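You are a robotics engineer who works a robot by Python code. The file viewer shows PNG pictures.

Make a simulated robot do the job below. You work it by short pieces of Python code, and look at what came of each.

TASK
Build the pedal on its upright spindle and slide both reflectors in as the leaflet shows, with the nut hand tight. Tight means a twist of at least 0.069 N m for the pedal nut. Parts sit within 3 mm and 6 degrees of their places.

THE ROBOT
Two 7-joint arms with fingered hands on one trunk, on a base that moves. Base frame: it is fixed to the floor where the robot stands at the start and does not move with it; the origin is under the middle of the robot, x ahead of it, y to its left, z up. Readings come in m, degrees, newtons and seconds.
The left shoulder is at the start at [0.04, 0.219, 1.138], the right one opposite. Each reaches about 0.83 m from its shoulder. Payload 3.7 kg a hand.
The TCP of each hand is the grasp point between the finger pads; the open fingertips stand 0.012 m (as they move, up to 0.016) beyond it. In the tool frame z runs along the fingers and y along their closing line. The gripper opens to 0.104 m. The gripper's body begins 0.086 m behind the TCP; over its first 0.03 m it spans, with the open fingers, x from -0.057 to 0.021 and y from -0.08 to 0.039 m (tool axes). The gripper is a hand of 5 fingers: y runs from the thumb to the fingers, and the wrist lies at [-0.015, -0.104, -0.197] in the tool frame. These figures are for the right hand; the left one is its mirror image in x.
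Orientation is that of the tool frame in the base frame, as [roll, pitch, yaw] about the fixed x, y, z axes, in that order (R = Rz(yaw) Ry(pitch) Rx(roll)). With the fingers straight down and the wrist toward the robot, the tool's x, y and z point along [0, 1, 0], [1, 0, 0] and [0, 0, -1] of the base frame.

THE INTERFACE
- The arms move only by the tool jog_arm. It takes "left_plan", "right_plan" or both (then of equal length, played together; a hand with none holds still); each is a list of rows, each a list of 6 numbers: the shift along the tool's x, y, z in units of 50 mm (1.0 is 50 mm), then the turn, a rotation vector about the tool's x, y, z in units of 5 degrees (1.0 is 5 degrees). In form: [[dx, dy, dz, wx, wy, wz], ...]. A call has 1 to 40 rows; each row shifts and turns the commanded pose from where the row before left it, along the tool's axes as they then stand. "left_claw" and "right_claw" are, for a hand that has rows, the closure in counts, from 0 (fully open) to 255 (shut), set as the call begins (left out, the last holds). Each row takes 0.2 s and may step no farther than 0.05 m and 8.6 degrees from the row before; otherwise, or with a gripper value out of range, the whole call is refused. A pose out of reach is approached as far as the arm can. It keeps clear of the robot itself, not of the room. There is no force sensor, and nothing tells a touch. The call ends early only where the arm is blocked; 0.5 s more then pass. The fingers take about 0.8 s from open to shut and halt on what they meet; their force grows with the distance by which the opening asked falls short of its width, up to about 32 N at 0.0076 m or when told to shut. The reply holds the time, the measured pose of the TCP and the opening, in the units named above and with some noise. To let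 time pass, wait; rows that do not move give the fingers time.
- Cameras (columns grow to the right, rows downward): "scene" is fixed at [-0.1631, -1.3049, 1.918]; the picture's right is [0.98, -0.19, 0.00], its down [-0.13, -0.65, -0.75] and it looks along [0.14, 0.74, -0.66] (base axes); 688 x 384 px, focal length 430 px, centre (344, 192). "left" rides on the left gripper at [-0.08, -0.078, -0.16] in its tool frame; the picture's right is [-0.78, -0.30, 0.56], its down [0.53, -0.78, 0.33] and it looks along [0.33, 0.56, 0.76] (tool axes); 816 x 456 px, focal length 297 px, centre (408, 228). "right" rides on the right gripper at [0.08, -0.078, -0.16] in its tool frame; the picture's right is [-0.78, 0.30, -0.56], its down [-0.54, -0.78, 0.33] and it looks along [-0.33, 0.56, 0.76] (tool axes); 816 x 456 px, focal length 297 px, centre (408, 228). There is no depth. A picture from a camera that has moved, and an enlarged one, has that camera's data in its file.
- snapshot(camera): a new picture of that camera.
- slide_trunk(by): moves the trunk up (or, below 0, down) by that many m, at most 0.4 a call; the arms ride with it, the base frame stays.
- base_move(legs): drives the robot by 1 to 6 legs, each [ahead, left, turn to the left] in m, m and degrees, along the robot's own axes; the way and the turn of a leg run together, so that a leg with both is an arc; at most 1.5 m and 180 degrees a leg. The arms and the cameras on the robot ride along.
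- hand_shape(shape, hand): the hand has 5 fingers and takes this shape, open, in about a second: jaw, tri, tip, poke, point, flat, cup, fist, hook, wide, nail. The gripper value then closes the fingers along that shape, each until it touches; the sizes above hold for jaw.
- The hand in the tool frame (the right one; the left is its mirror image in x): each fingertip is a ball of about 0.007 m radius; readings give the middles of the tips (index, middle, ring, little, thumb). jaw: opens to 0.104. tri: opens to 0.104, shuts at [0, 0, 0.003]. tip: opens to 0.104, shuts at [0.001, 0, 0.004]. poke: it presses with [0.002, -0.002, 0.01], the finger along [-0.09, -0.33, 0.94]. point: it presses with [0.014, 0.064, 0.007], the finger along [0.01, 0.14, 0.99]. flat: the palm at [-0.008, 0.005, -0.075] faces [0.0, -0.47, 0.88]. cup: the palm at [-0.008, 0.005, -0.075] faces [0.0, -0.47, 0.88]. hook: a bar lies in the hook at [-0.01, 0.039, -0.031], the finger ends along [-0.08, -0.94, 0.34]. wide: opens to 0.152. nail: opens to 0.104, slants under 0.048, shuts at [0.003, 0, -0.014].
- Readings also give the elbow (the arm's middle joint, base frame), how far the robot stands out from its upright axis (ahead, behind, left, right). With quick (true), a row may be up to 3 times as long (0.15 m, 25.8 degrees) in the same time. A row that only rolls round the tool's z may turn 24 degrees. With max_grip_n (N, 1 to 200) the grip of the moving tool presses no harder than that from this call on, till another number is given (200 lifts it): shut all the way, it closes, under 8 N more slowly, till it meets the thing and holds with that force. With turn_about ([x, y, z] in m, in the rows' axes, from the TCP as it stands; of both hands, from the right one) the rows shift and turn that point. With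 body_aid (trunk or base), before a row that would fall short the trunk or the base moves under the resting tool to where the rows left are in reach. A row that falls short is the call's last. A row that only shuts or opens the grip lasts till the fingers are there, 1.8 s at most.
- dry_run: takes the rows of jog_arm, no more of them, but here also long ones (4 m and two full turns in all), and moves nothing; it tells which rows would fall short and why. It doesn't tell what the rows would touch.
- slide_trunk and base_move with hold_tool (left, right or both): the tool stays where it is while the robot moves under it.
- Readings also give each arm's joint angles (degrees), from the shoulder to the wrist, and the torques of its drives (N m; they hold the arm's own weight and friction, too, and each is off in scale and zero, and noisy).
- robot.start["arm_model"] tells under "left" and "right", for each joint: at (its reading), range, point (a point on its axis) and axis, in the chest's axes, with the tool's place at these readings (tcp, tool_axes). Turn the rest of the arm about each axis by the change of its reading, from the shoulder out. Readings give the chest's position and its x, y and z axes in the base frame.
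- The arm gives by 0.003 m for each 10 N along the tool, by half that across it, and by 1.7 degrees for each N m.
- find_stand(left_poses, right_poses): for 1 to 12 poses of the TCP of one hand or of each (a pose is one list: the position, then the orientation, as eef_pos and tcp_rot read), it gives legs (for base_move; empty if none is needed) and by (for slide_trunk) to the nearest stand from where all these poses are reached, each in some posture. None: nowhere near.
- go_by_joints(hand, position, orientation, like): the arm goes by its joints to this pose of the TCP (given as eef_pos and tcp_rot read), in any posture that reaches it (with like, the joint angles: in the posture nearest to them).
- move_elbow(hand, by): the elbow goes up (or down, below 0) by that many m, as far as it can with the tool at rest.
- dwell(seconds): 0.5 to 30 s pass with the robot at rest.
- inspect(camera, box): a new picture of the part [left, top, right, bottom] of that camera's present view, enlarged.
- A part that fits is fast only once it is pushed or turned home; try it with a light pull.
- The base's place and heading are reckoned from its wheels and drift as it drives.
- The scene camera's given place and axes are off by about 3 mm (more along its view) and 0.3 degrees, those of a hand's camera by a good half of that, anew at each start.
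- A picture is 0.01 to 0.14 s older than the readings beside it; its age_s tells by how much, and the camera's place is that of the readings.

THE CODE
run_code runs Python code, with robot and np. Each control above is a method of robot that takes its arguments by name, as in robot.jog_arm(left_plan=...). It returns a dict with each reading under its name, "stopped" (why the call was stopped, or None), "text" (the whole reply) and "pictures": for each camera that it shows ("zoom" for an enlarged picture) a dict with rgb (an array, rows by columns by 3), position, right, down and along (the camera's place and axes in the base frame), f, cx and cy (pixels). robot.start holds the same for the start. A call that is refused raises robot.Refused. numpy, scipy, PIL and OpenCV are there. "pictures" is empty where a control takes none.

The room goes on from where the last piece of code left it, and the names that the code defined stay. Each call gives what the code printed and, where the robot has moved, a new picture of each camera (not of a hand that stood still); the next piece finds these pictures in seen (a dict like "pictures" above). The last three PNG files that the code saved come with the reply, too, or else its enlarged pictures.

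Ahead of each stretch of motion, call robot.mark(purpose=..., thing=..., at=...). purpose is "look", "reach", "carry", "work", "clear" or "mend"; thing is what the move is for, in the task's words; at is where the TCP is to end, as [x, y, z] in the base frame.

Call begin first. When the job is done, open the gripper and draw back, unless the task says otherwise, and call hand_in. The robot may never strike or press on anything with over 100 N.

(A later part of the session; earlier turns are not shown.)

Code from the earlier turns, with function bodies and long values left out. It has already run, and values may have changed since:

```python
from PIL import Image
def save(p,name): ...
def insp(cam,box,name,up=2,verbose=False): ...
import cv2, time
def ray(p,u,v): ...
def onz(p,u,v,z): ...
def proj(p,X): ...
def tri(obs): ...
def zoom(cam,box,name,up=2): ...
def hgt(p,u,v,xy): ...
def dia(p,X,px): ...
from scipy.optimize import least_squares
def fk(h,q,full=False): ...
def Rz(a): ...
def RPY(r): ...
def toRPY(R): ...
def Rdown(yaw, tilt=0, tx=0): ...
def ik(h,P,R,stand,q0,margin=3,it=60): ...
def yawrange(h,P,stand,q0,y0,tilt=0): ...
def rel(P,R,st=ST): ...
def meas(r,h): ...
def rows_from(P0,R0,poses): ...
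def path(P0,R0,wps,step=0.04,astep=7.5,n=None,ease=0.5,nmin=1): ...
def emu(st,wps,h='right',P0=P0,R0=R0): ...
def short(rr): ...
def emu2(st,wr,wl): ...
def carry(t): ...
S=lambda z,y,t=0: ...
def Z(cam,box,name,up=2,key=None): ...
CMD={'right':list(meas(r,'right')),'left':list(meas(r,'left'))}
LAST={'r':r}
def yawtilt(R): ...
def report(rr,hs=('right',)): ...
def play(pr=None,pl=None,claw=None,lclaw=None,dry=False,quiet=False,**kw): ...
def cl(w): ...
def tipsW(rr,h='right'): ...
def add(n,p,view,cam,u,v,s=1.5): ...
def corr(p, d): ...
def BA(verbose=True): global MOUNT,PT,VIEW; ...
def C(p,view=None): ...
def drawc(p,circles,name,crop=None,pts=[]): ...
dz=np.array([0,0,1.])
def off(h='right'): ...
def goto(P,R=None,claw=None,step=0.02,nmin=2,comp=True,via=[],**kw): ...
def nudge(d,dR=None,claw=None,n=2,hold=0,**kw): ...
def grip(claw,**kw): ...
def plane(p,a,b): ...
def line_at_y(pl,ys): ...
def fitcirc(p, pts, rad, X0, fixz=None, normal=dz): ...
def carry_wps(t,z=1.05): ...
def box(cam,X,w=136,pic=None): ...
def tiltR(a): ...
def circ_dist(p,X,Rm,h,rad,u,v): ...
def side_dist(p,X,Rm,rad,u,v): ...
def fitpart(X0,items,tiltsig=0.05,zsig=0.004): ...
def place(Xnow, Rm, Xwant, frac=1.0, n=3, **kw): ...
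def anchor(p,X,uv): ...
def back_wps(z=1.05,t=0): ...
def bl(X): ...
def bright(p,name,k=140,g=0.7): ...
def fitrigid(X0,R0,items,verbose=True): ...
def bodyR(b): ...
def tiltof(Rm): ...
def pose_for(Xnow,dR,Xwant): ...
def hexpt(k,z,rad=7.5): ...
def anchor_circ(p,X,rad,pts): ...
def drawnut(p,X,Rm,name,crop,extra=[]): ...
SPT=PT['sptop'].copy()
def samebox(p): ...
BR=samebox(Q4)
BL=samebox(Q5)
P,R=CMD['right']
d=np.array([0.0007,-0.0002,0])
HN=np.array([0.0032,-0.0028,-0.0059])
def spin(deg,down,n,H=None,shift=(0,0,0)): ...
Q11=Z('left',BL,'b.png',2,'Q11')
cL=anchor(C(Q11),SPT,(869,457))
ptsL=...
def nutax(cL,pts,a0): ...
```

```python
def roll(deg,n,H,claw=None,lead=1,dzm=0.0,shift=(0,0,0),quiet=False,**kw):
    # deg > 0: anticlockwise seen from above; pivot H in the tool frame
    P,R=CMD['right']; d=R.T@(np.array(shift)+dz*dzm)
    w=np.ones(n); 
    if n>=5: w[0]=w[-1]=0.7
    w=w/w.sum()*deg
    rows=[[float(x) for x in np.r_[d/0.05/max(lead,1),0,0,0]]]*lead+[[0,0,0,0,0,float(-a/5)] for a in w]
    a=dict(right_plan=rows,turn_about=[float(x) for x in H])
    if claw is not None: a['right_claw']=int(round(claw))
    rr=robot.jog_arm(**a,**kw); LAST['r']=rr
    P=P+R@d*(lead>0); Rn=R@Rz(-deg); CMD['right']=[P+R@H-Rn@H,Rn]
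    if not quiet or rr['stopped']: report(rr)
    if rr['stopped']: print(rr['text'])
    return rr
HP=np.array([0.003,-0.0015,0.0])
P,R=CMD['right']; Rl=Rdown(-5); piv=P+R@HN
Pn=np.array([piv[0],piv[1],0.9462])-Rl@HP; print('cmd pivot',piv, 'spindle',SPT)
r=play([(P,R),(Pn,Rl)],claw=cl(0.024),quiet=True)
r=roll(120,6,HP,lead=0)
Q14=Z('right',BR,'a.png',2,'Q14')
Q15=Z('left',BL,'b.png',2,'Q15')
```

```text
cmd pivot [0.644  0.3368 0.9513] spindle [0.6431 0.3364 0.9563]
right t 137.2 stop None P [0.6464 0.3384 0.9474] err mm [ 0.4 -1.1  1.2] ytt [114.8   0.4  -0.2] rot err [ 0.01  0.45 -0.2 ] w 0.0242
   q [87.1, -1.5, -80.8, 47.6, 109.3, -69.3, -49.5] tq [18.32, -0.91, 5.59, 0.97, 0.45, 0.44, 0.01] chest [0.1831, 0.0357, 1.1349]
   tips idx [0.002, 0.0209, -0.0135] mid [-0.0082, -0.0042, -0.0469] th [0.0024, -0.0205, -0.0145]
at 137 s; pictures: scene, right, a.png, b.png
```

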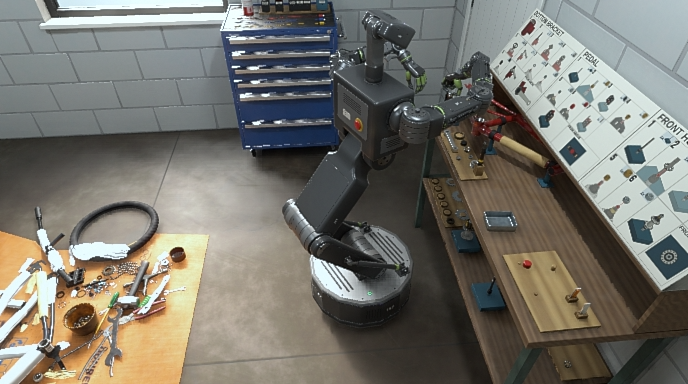

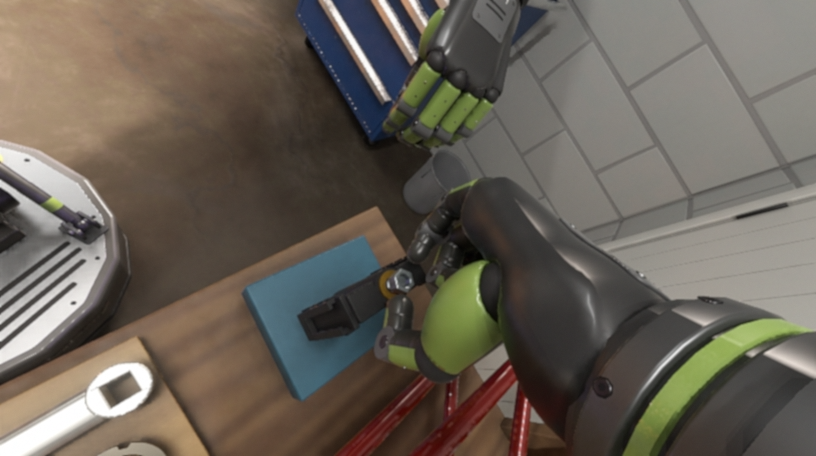

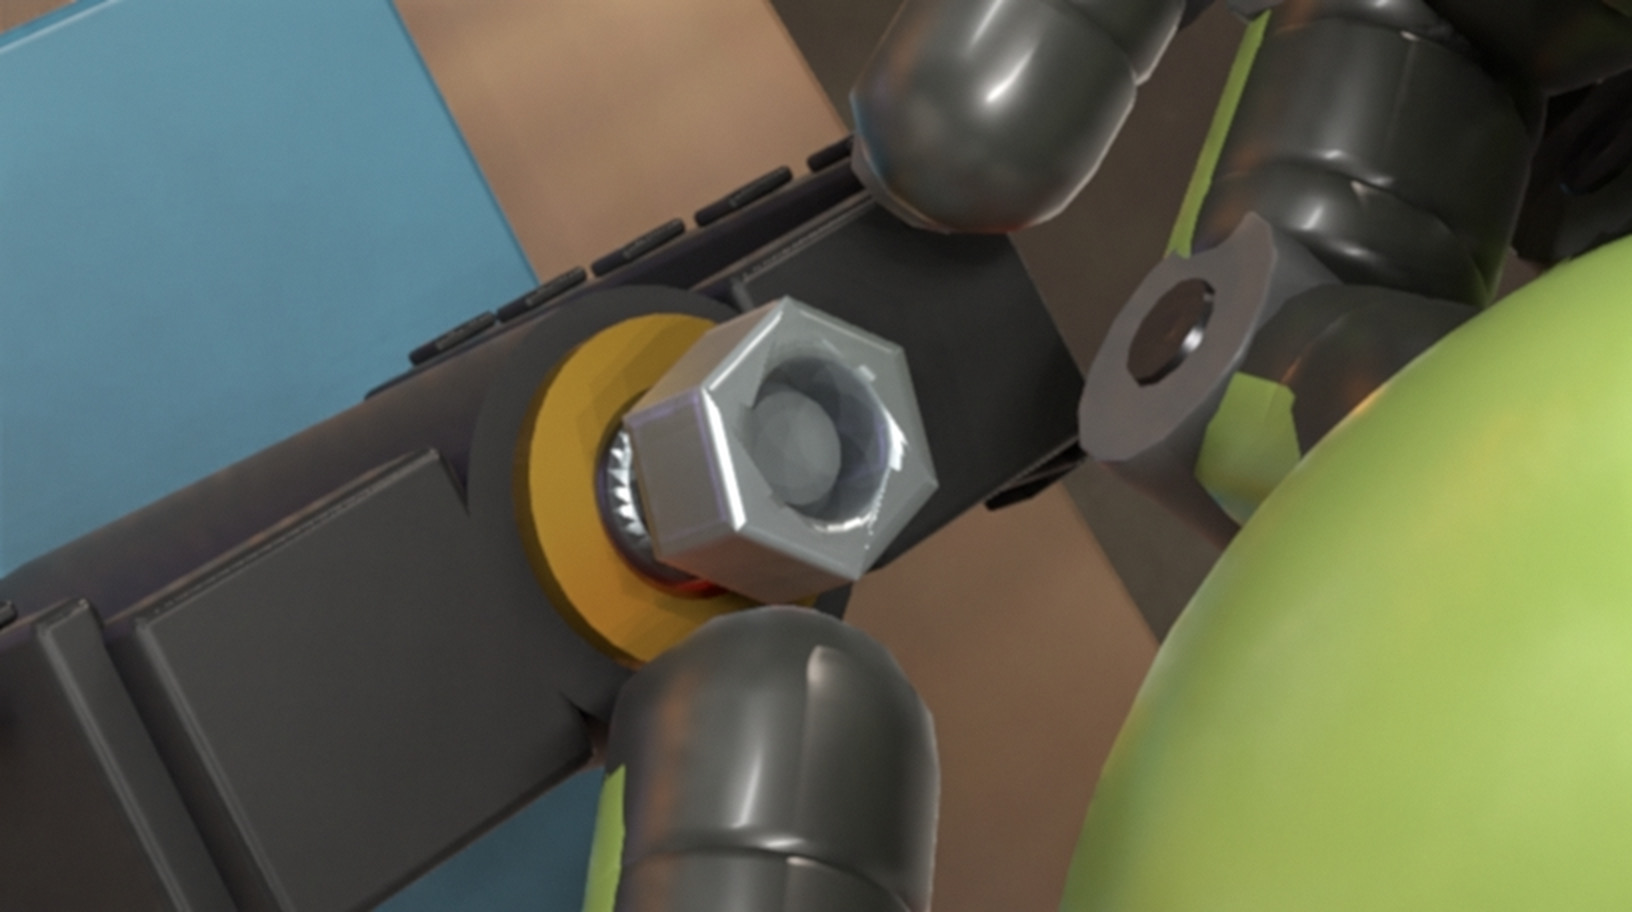

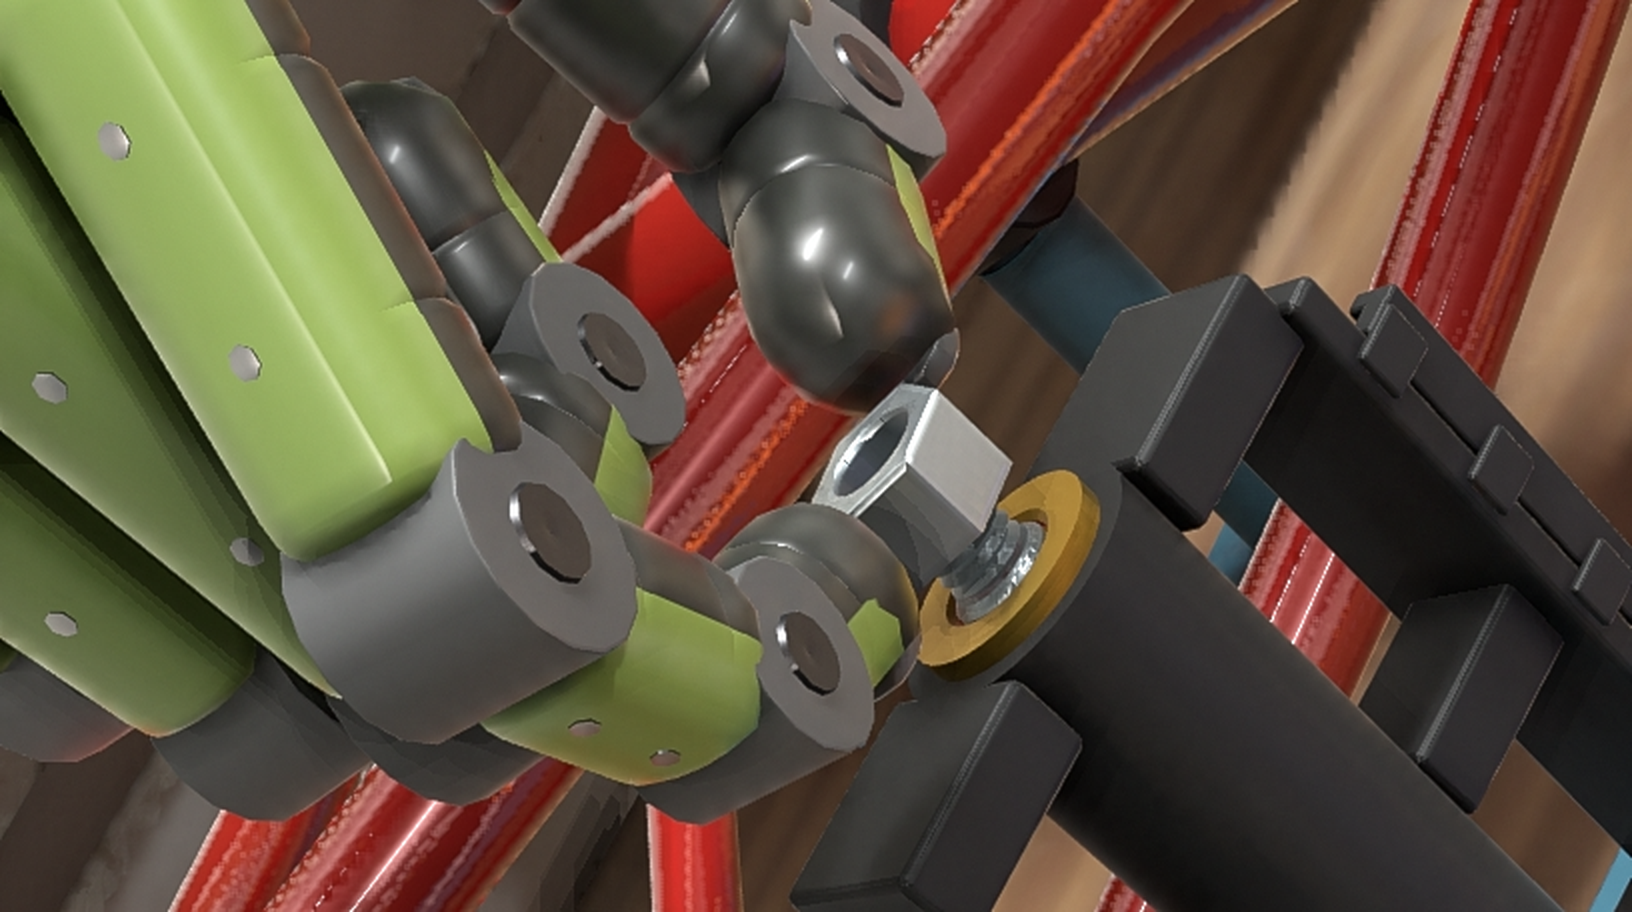

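```python
A0=Z('left',BL,'a0.png',up=1.5,key='A0')
robot.mark(purpose='work',thing='pedal nut',at=[0.643,0.336,0.946])
r=roll(-120,7,HP,claw=255,lead=2,dzm=-0.0003,max_grip_n=8)
A1=Z('left',BL,'a1.png',up=1.5,key='A1')
A2=Z('right',BR,'a2.png',up=1.5,key='A2')
print(r['text'])
```

```text
right t 140.4 stop None P [0.6449 0.3325 0.9459] err mm [-0.3 -1.2 -0. ] ytt [-5.  -0.  -0.1] rot err [-0.01 -0.1   0.  ] w 0.0069
   q [92.4, -12.0, -91.6, 63.7, 56.5, -96.1, 99.7] tq [15.53, 1.41, 4.9, -1.41, -1.38, 0.3, 0.07] chest [0.1822, 0.0367, 1.1358]
   tips idx [0.0026, 0.0103, -0.0133] mid [-0.0077, -0.0033, -0.0585] th [0.0018, -0.0142, -0.0161]
clock: 140.4
left_eef_pos: [0.5244, 0.4835, 0.9058]
left_tcp_rot: [172.0, 0.1, 35.1]
left_gripper_width: 0.0123
left_shape: jaw
left_fingertips: [[-0.0065, 0.0133, 0.004], [0.0112, 0.0128, 0.0029], [0.0273, 0.0141, -0.0008], [0.0426, 0.0164, -0.0122], [0.0002, -0.0136, 0.0031]]
left_joint angles: [52.8, 61.4, -45.5, 85.8, 111.0, -76.0, -61.3]
left_joint torques: [11.88, 5.96, 6.4, 0.89, 0.94, 0.34, 0.15]
left_elbow: [0.1729, 0.5539, 1.0493]
right_eef_pos: [0.6449, 0.3325, 0.9459]
right_tcp_rot: [179.9, 0.0, 85.0]
right_gripper_width: 0.0069
right_shape: nail
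right_fingertips: [[0.0026, 0.0103, -0.0133], [-0.0077, -0.0033, -0.0585], [-0.0243, -0.0049, -0.0654], [-0.0367, -0.005, -0.0696], [0.0018, -0.0142, -0.0161]]
right_joint angles: [92.4, -12.0, -91.6, 63.7, 56.5, -96.1, 99.7]
right_joint torques: [15.53, 1.41, 4.9, -1.41, -1.38, 0.3, 0.07]
right_elbow: [0.5511, 0.0322, 1.1485]
right joints allow a turn about the tool's z of: [20.0, -140.0]
trunk travel left (down, up): [-0.372, 0.099]
robot x, y, heading: [0.1802, 0.0317, 20.9]
stands out: [0.593, 0.36, 0.564, 0.28]
chest position: [0.1822, 0.0367, 1.1358]
chest axes: [[0.9347, 0.3555, -0.0013], [-0.3555, 0.9347, -0.0023], [0.0004, 0.0026, 1.0]]
at 140 s; pictures: scene, right, a0.png, a1.png, a2.png
```

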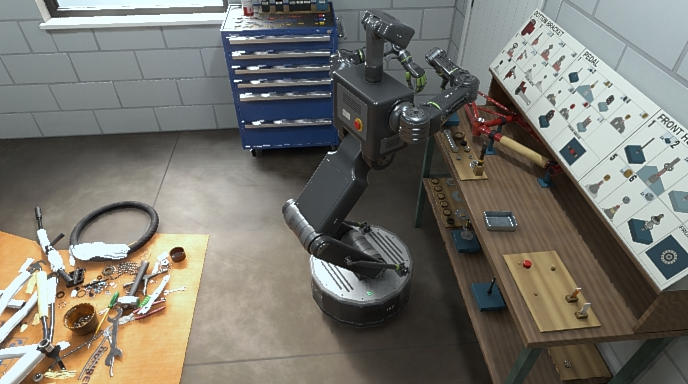

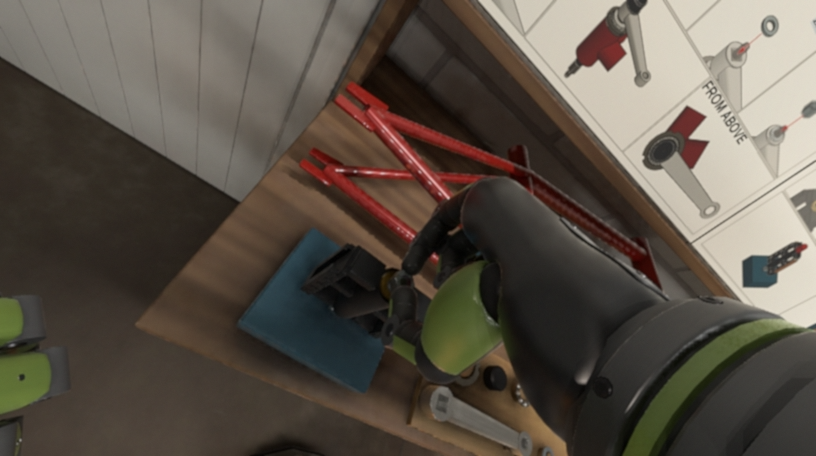

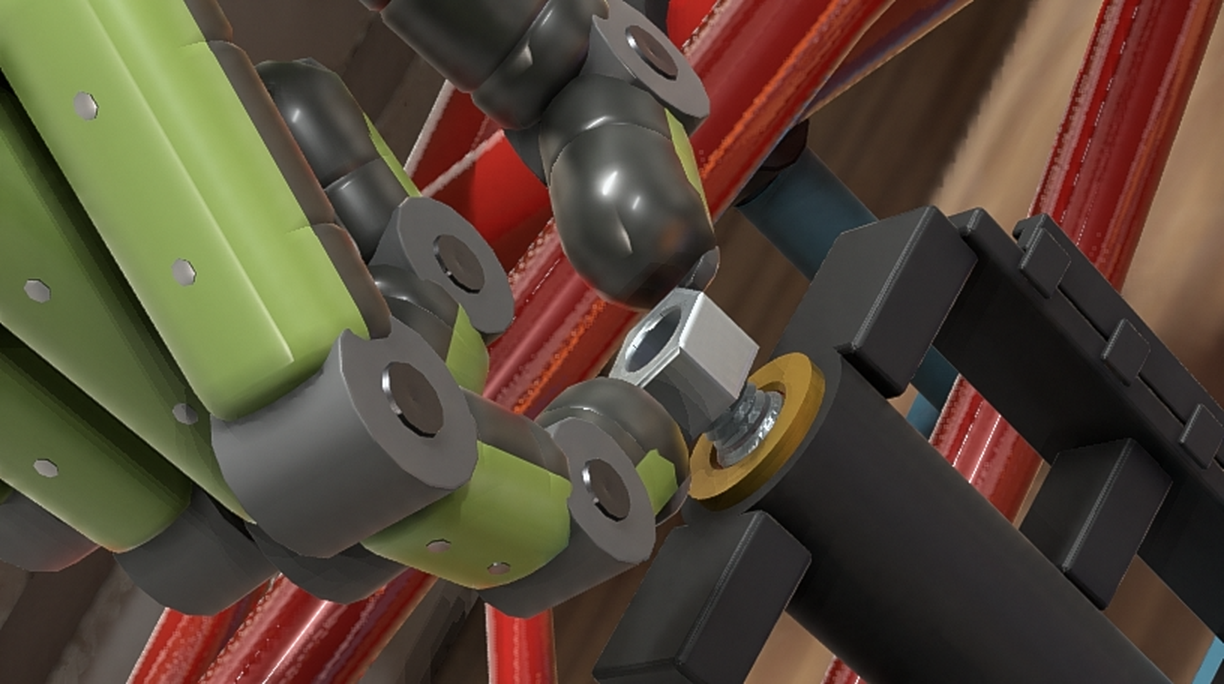

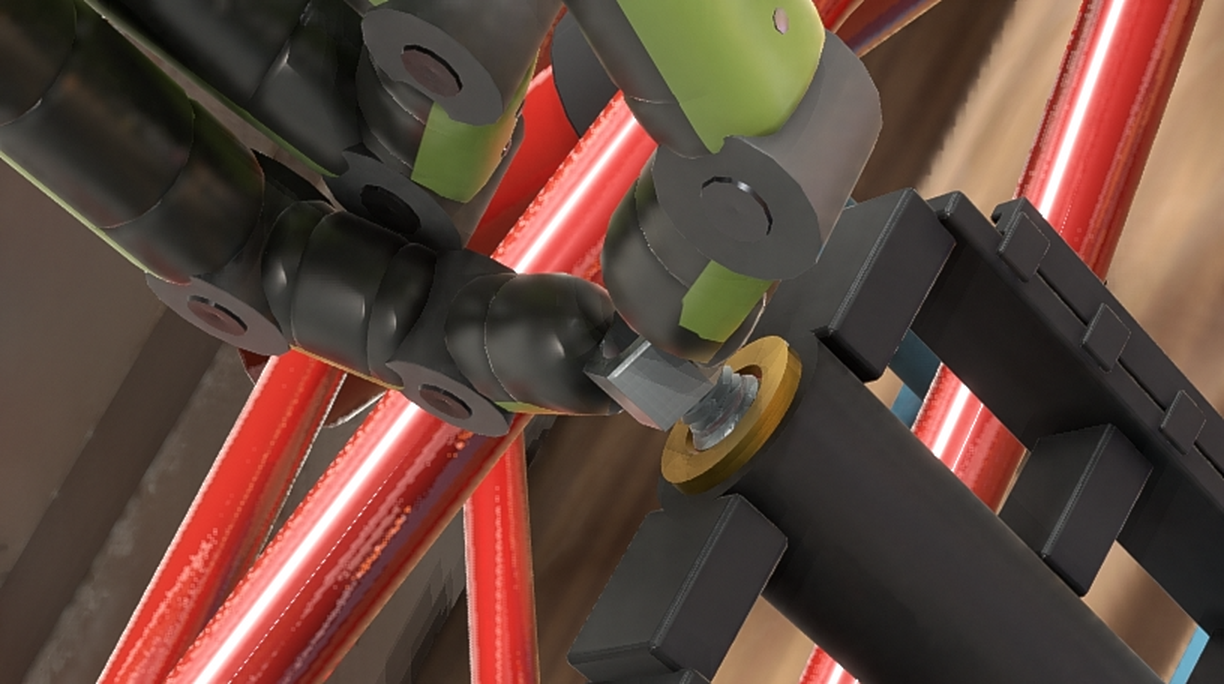

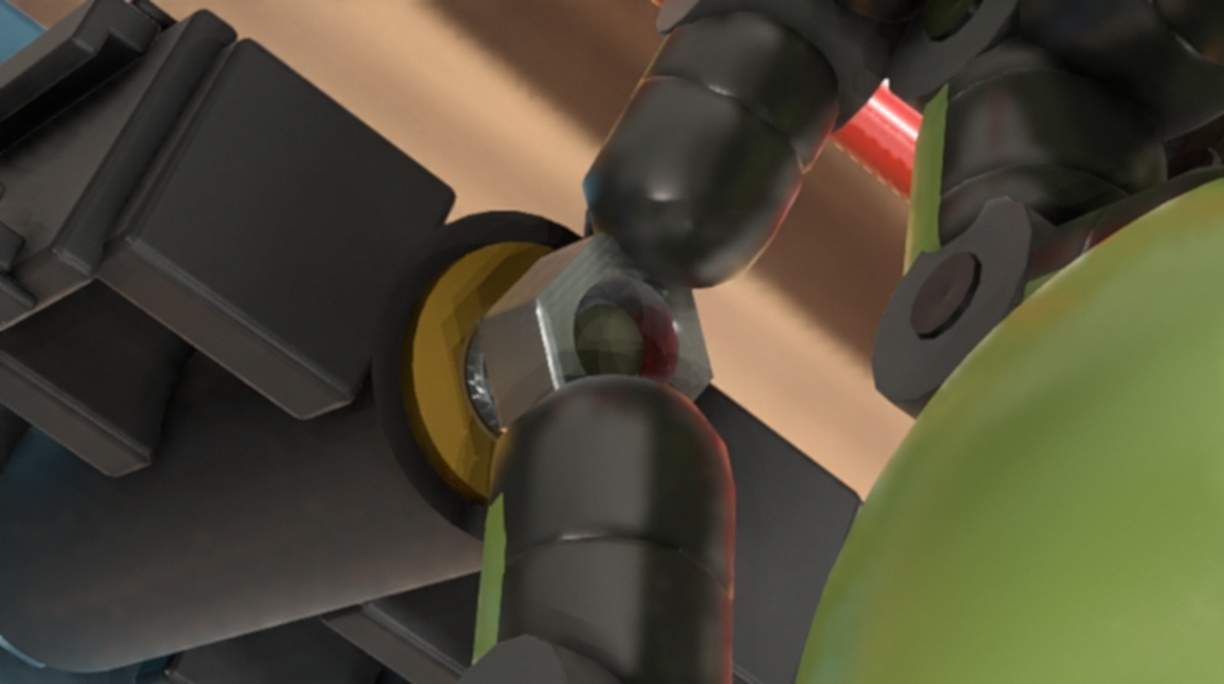

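```python
r=roll(120,6,HP,claw=cl(0.024),lead=1)
A3=Z('left',BL,'a1.png',up=1.5,key='A3')
A4=Z('right',BR,'a2.png',up=1.5,key='A4')
```

```text
right t 143.1 stop None P [0.6469 0.339  0.9464] err mm [ 0.9 -0.5  0.5] ytt [115.    0.3  -0.1] rot err [-0.04  0.31 -0.  ] w 0.0251
   q [86.0, -1.8, -77.5, 47.6, 105.9, -70.9, -49.0] tq [18.08, 0.2, 4.87, 1.68, 0.41, 0.6, 0.01] chest [0.1832, 0.0356, 1.1338]
   tips idx [0.0019, 0.0197, -0.0142] mid [-0.009, -0.0045, -0.0481] th [0.0036, -0.02, -0.0153]
at 143 s; pictures: scene, right, a1.png, a2.png
```

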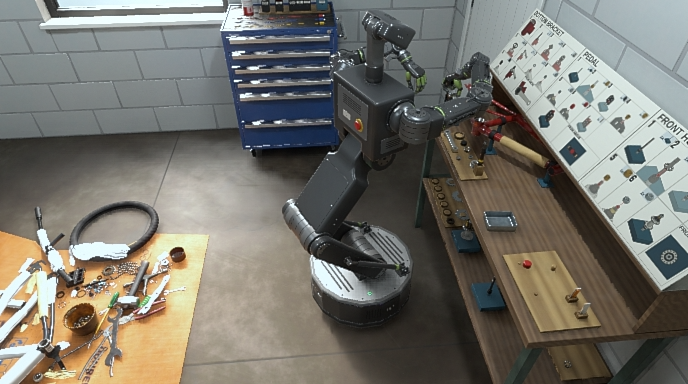

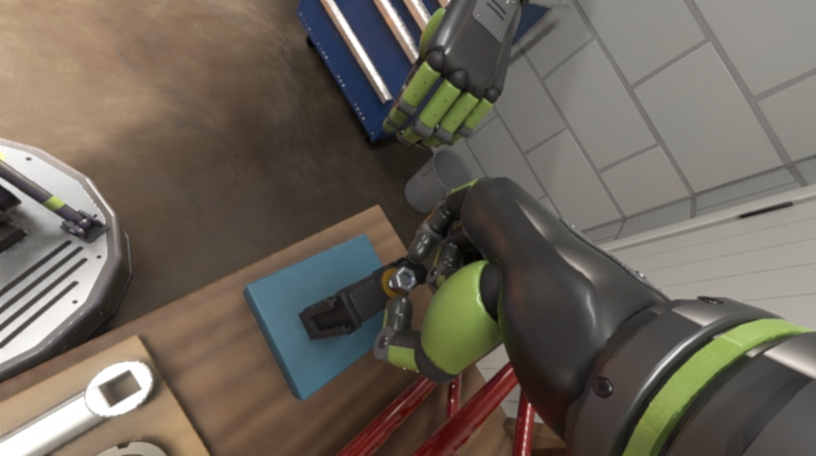

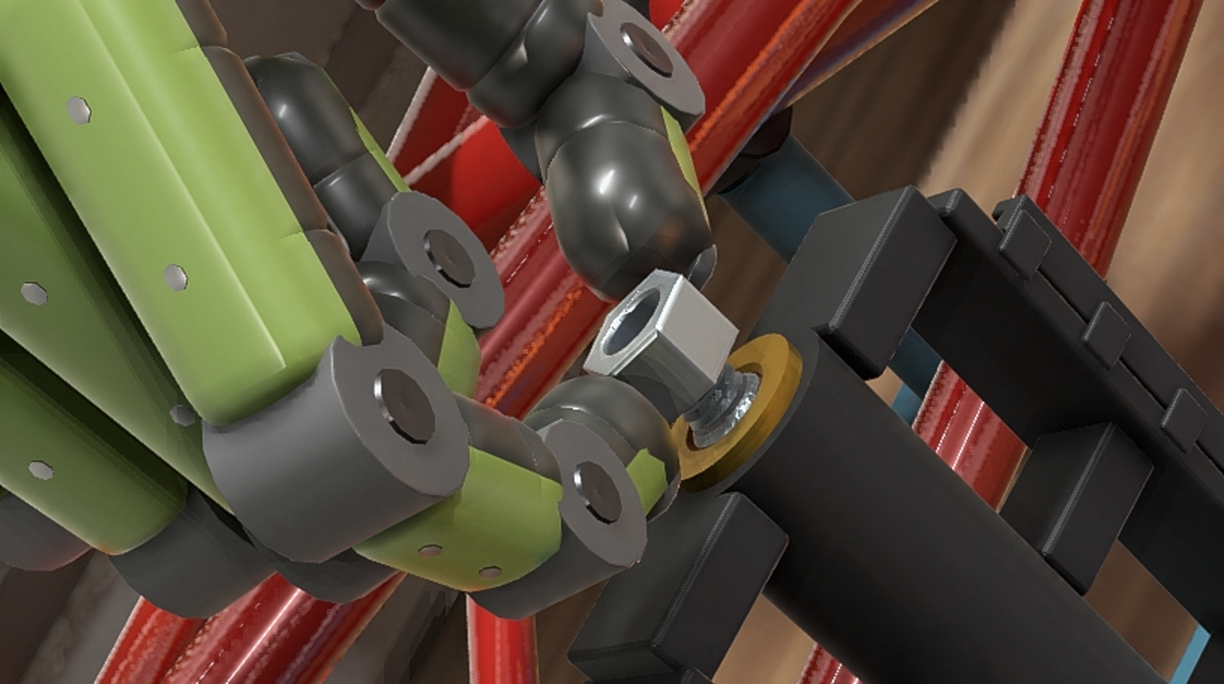

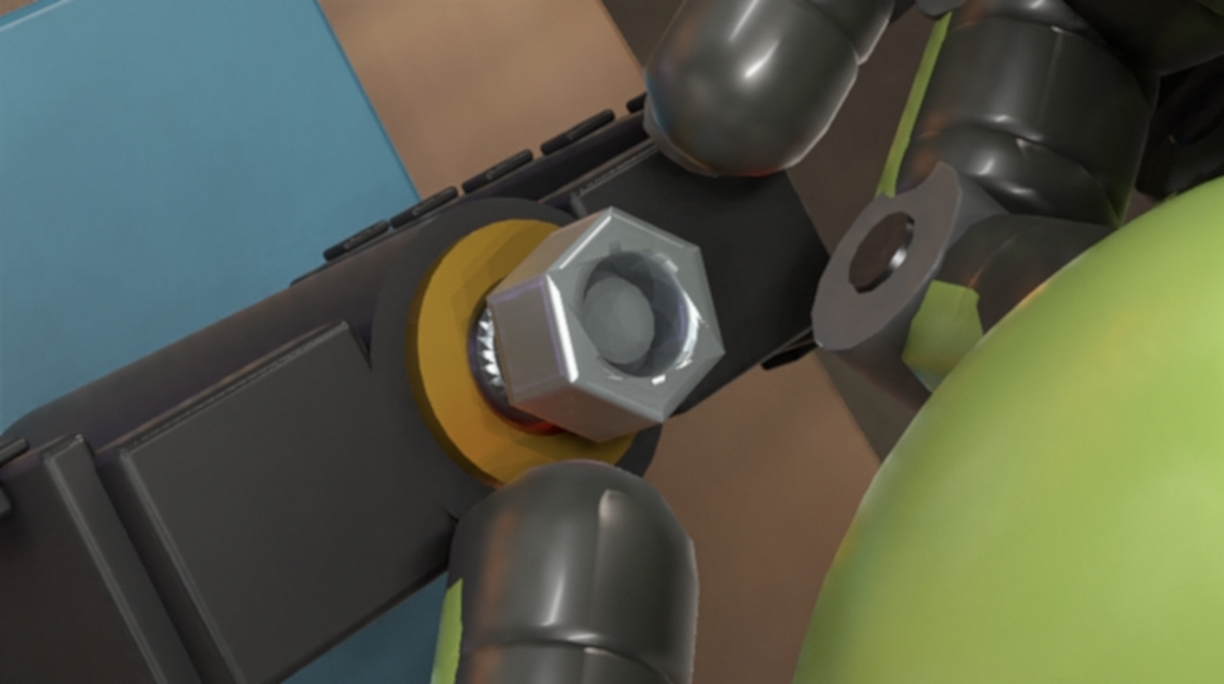

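```python
def shift_of(a,b,bx,m=40):
    ga=cv2.cvtColor(a['rgb'],cv2.COLOR_RGB2GRAY).astype(np.float32); gb=cv2.cvtColor(b['rgb'],cv2.COLOR_RGB2GRAY).astype(np.float32)
    x0,y0,x1,y1=bx; T=ga[y0:y1,x0:x1]; X0=max(x0-m,0); Y0=max(y0-m,0); S=gb[Y0:y1+m,X0:x1+m]
    res=cv2.matchTemplate(S,T,cv2.TM_CCOEFF_NORMED); _,mx,_,(i,j)=cv2.minMaxLoc(res)
    di=dj=0
    if 0<i<res.shape[1]-1: di=0.5*(res[j,i-1]-res[j,i+1])/(res[j,i-1]-2*res[j,i]+res[j,i+1])
    if 0<j<res.shape[0]-1: dj=0.5*(res[j-1,i]-res[j+1,i])/(res[j-1,i]-2*res[j,i]+res[j+1,i])
    return np.array([X0+i+di-x0,Y0+j+dj-y0]),mx
for nm,bx in dict(flange=(765,345,835,480),bar=(830,230,960,400),bar2=(620,520,810,670),nut=(660,290,760,400)).items():
    print(nm,shift_of(A0,A3,bx))
c=C(A0); print(proj(c,SPT),proj(c,SPT-dz*0.001)-proj(c,SPT))
a=Image.fromarray(A0['rgb']).crop((590,240,870,520)).resize((840,840),Image.LANCZOS); b=Image.fromarray(A3['rgb']).crop((590-19,240-17,870-19,520-17)).resize((840,840),Image.LANCZOS)
w=Image.new('RGB',(1680,840)); w.paste(a,(0,0)); w.paste(b,(840,0)); w.save('cmp.png')
```

```text
flange (array([-22.9722, -18.9651], dtype=float32), 0.9847627878189087)
bar (array([-22.1926, -18.3662], dtype=float32), 0.8949315547943115)
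bar2 (array([-23.2127, -17.7307], dtype=float32), 0.832131564617157)
nut (array([-21.4944, -17.3825], dtype=float32), 0.9653576016426086)
[652.3434 362.3927] [7.3304 6.7926]
at 143 s; pictures: cmp.png
```

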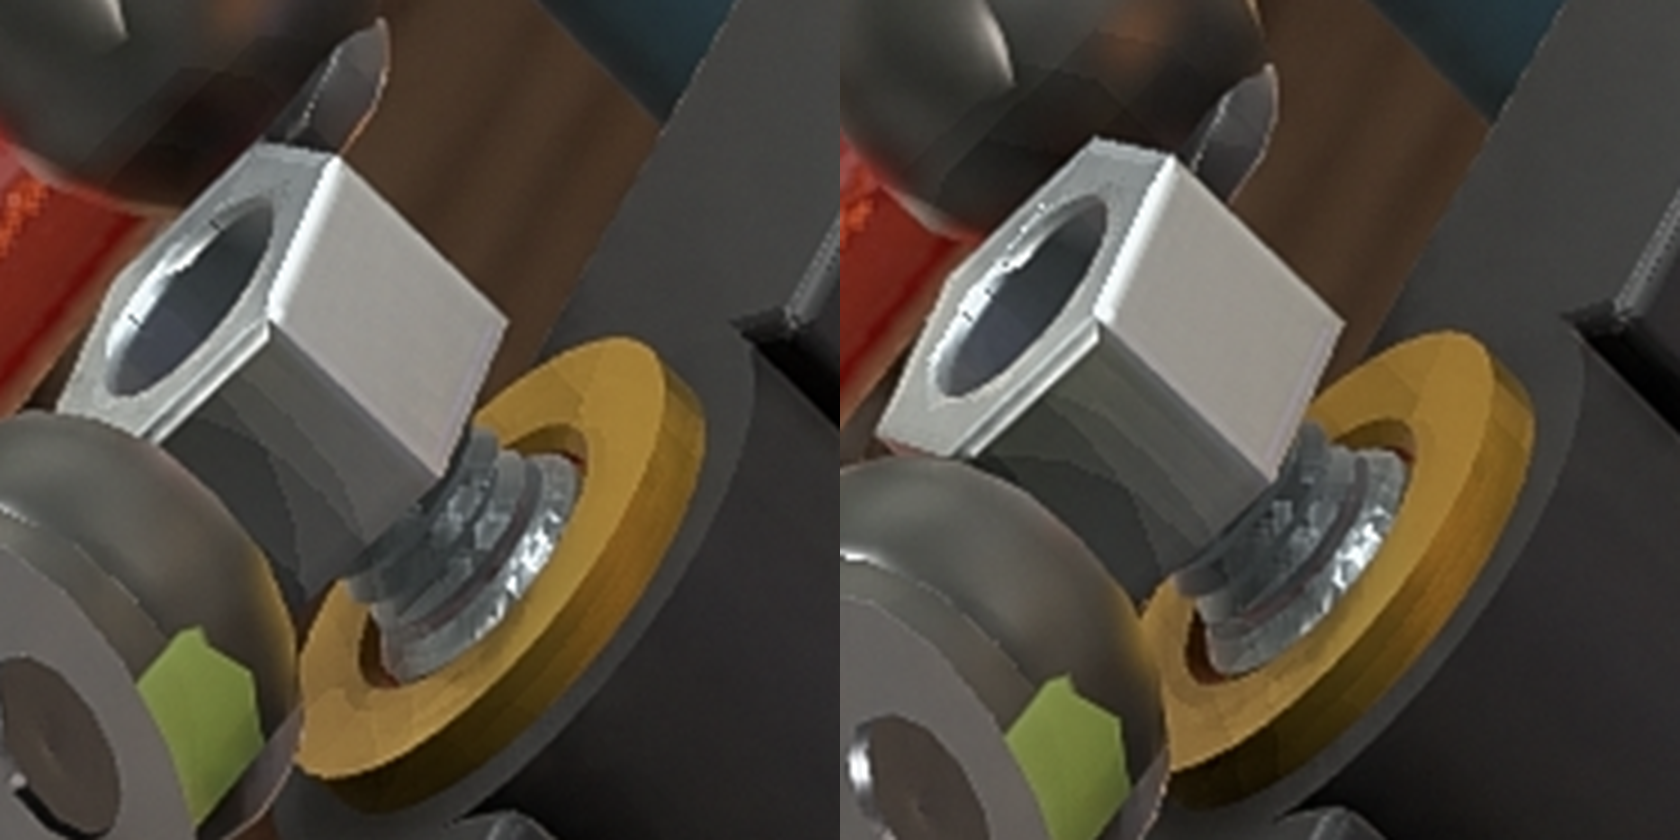

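```python
def stroke(N=8,dzm=-0.0003,shift=(0,0,0),pic=None):
    r1=roll(-120,7,HP,claw=255,lead=2,dzm=dzm,shift=shift,max_grip_n=N,quiet=True)
    if r1['stopped']: return r1
    if pic: Z('right',BR,pic,up=1.5,key='G')
    r2=roll(120,6,HP,claw=cl(0.024),lead=1,quiet=True)
    print('t',r2['clock'],'w closed',r1['right_gripper_width'],'tips',r1['right_fingertips'][0],r1['right_fingertips'][4],'P',r1['right_eef_pos'],r1['right_tcp_rot'],'->',r2['right_eef_pos'],r2['right_tcp_rot'])
    return r2
for i in range(3):
    r=stroke()
    if r['stopped']: break
A5=Z('left',BL,'a1.png',up=1.5,key='A5')
A6=Z('right',BR,'a2.png',up=1.5,key='A6')
for nm,bx in dict(flange=(765,345,835,480),bar=(830,230,960,400),bar2=(620,520,810,670),nut=(660,290,760,400)).items():
    print(nm,shift_of(A0,A5,bx,60))
```

```text
t 149.1 w closed 0.0077 tips [0.0027, 0.0103, -0.0131] [0.0021, -0.0125, -0.0152] P [0.6435, 0.3336, 0.9464] [179.9, -0.1, 85.0] -> [0.6453, 0.339, 0.9465] [179.9, -0.1, -154.7]
t 155.3 w closed 0.0077 tips [0.0031, 0.0101, -0.0133] [0.0001, -0.0147, -0.0149] P [0.6447, 0.3345, 0.9476] [-180.0, -0.2, 85.0] -> [0.6467, 0.3399, 0.9453] [-180.0, -0.3, -155.1]
t 161.2 w closed 0.0055 tips [0.0028, 0.01, -0.0123] [0.0012, -0.0146, -0.0156] P [0.6436, 0.3324, 0.9446] [179.8, 0.0, 85.3] -> [0.6472, 0.3398, 0.9454] [-180.0, -0.3, -154.8]
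flange (array([-23.3912, -17.8411], dtype=float32), 0.9550743699073792)
bar (array([-22.6062, -17.0253], dtype=float32), 0.8928703665733337)
bar2 (array([-24.1244, -15.8096], dtype=float32), 0.7650285363197327)
nut (array([-12.4252,  -8.0175], dtype=float32), 0.9287798404693604)
at 161 s; pictures: scene, a1.png, a2.png
```

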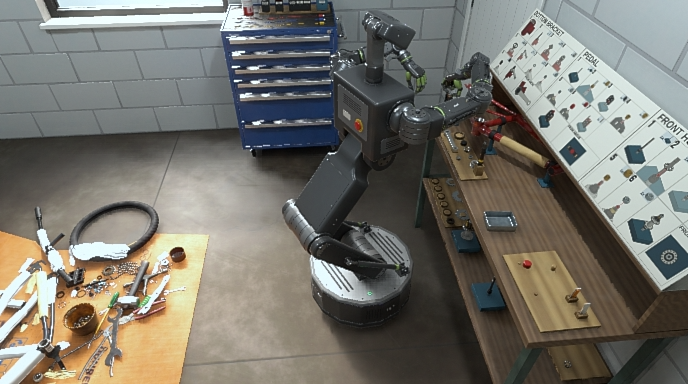

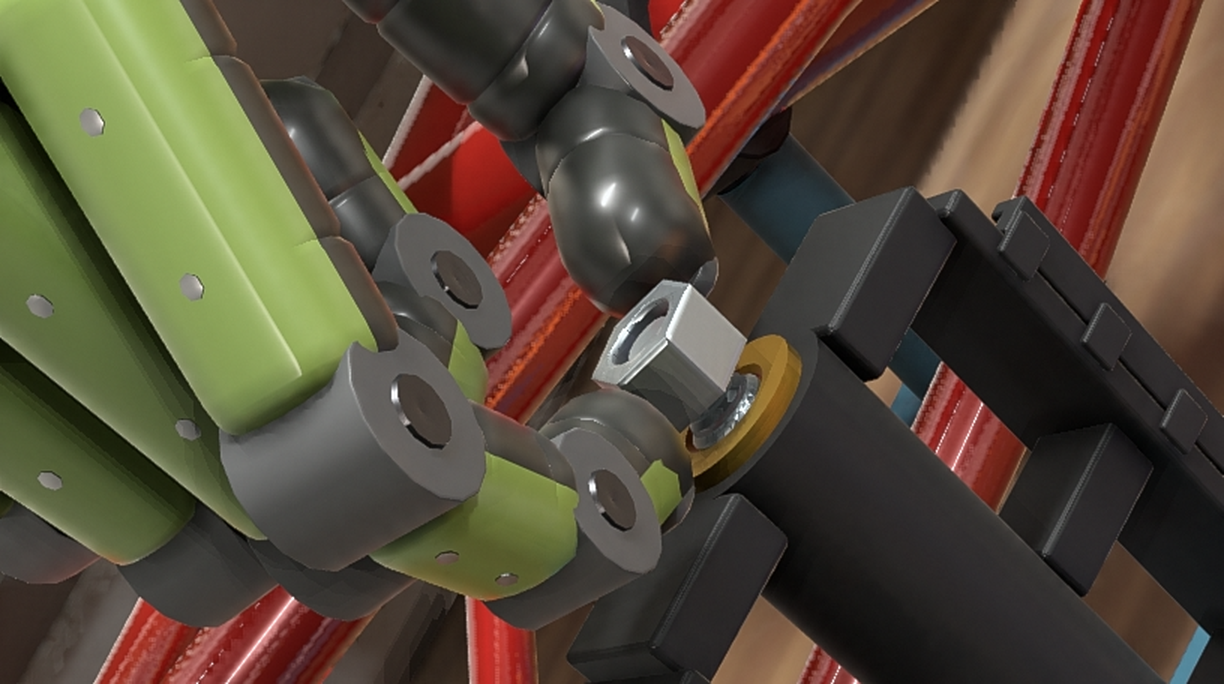

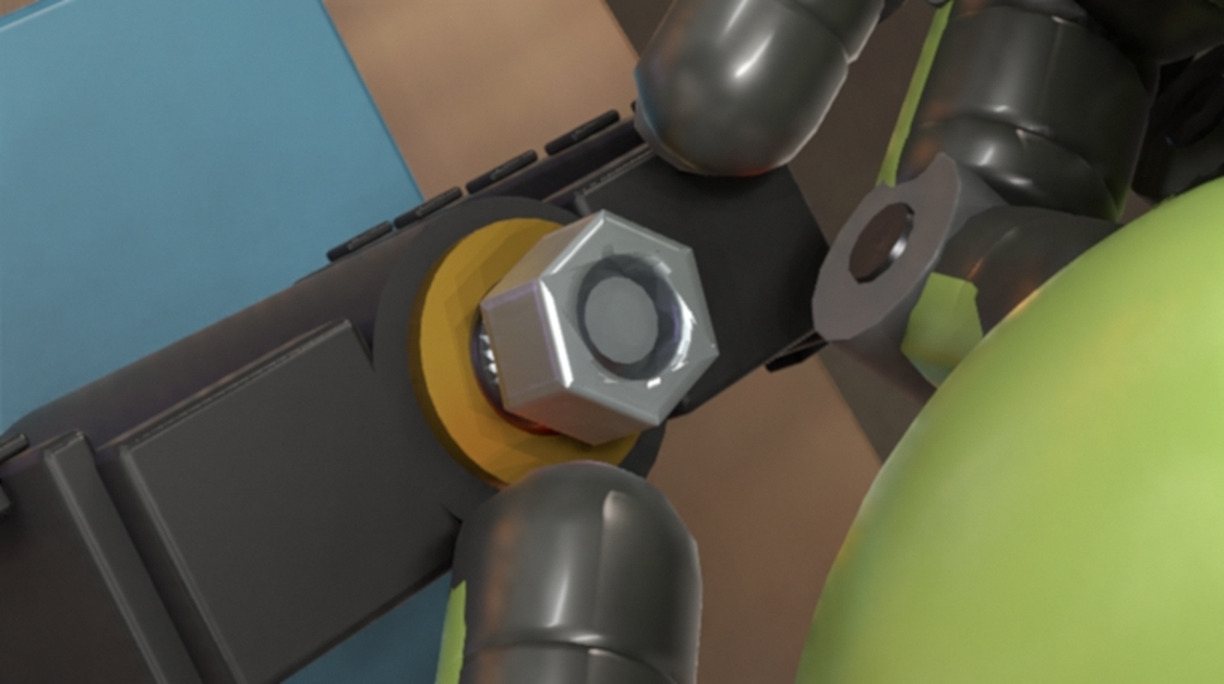

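```python
for i in range(6):
    r=stroke(dzm=-0.00035)
    if r['stopped']: break
A7=Z('left',BL,'a1.png',up=1.5,key='A7')
A8=Z('right',BR,'a2.png',up=1.5,key='A8')
for nm,bx in dict(flange=(790,345,835,480),bar=(830,230,960,400),bar2=(620,520,810,670),nut=(660,290,760,400)).items():
    print(nm,shift_of(A0,A7,bx,60))
print(CMD['right'][0])
```

```text
t 166.7 w closed 0.0069 tips [0.0036, 0.0093, -0.0123] [0.0016, -0.0139, -0.0149] P [0.6447, 0.3326, 0.9473] [-179.9, -0.2, 85.2] -> [0.6452, 0.3398, 0.9436] [179.7, -0.3, -154.6]
t 172.7 w closed 0.0072 tips [0.0025, 0.0089, -0.0136] [0.0024, -0.0146, -0.014] P [0.6446, 0.3331, 0.9454] [179.6, 0.0, 85.1] -> [0.6465, 0.3396, 0.945] [179.9, -0.2, -154.7]
t 178.2 w closed 0.0065 tips [0.0025, 0.0102, -0.0138] [0.0027, -0.014, -0.0143] P [0.6446, 0.3321, 0.9438] [179.9, 0.1, 85.2] -> [0.6471, 0.3387, 0.945] [-180.0, -0.3, -154.8]
t 184.7 w closed 0.0072 tips [0.0037, 0.0099, -0.0125] [0.0012, -0.0128, -0.0149] P [0.6449, 0.3328, 0.9437] [179.8, -0.3, 85.2] -> [0.6464, 0.3391, 0.9426] [-179.7, -0.4, -155.0]
t 190.6 w closed 0.0071 tips [0.0027, 0.0095, -0.0131] [0.0024, -0.0129, -0.0164] P [0.6437, 0.3326, 0.9465] [179.9, -0.1, 85.1] -> [0.6457, 0.3395, 0.9445] [179.9, -0.5, -154.7]
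t 196.8 w closed 0.0071 tips [0.0025, 0.0096, -0.0125] [0.001, -0.0147, -0.0151] P [0.6449, 0.3335, 0.9446] [179.9, -0.3, 85.4] -> [0.6448, 0.3387, 0.9415] [-180.0, -0.3, -155.1]
flange (array([-16.4411, -10.3492], dtype=float32), 0.9799474477767944)
bar (array([-15.8163, -10.2902], dtype=float32), 0.8917055726051331)
bar2 (array([-17.0952,  -9.0047], dtype=float32), 0.7462857365608215)
nut (array([12.2947, 17.822 ], dtype=float32), 0.757817268371582)
[0.646  0.3395 0.9429]
at 197 s; pictures: scene, a1.png, a2.png
```

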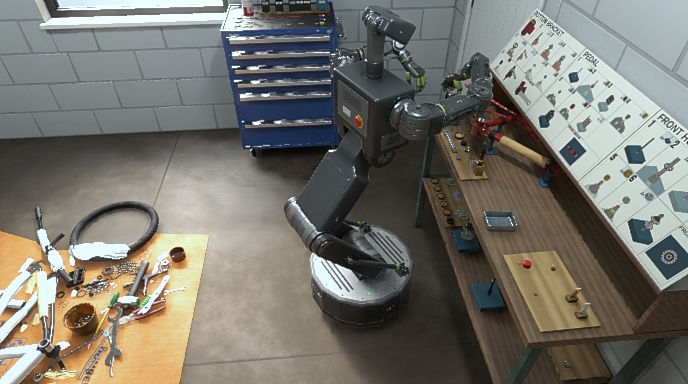

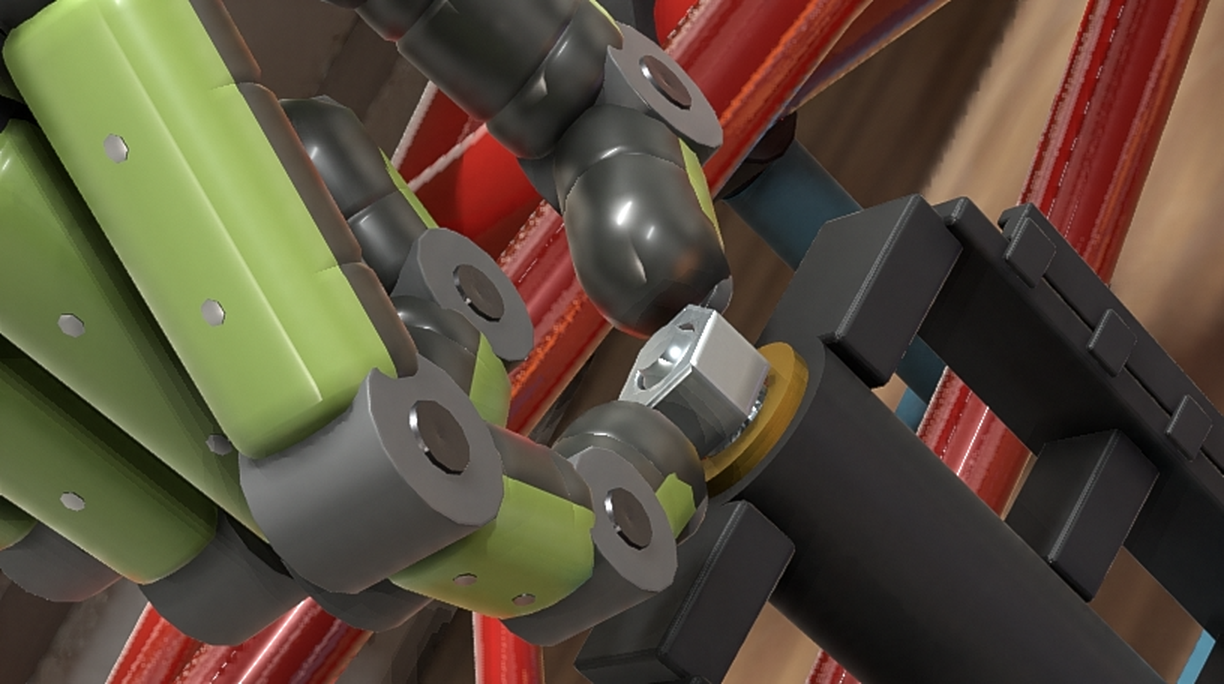

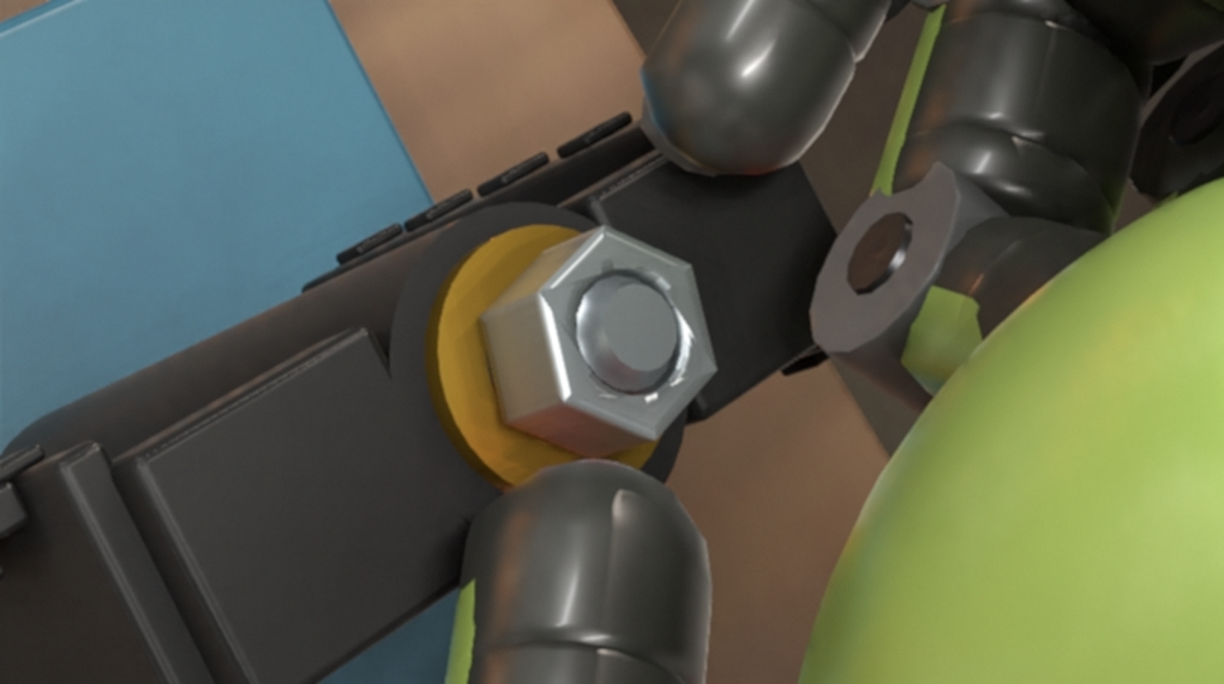

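```python
r=stroke(dzm=-0.0003,N=10)
r=roll(-120,7,HP,claw=255,lead=2,dzm=-0.0002,max_grip_n=10)
A9=Z('left',BL,'a1.png',up=1.5,key='A9')
A10=Z('right',BR,'a2.png',up=1.5,key='A10')
```

```text
t 202.9 w closed 0.0071 tips [0.0043, 0.01, -0.0128] [0.0021, -0.0145, -0.0145] P [0.6435, 0.3327, 0.9449] [-179.9, 0.1, 85.2] -> [0.645, 0.3387, 0.9418] [-179.7, -0.2, -154.9]
right t 206.1 stop None P [0.6457 0.3285 0.9436] err mm [ 0.5 -5.2  1.2] ytt [-4.8 -0.2  0. ] rot err [-0.2   0.02  0.2 ] w 0.0051
   q [91.7, -11.9, -93.3, 63.6, 56.9, -94.8, 100.2] tq [15.35, -3.43, 6.2, -0.19, -1.23, 2.51, 0.41] chest [0.1822, 0.0329, 1.1446]
   tips idx [0.0042, 0.0068, -0.0139] mid [-0.0082, -0.002, -0.0579] th [-0.0016, -0.0117, -0.0145]
at 206 s; pictures: scene, right, a1.png, a2.png
```

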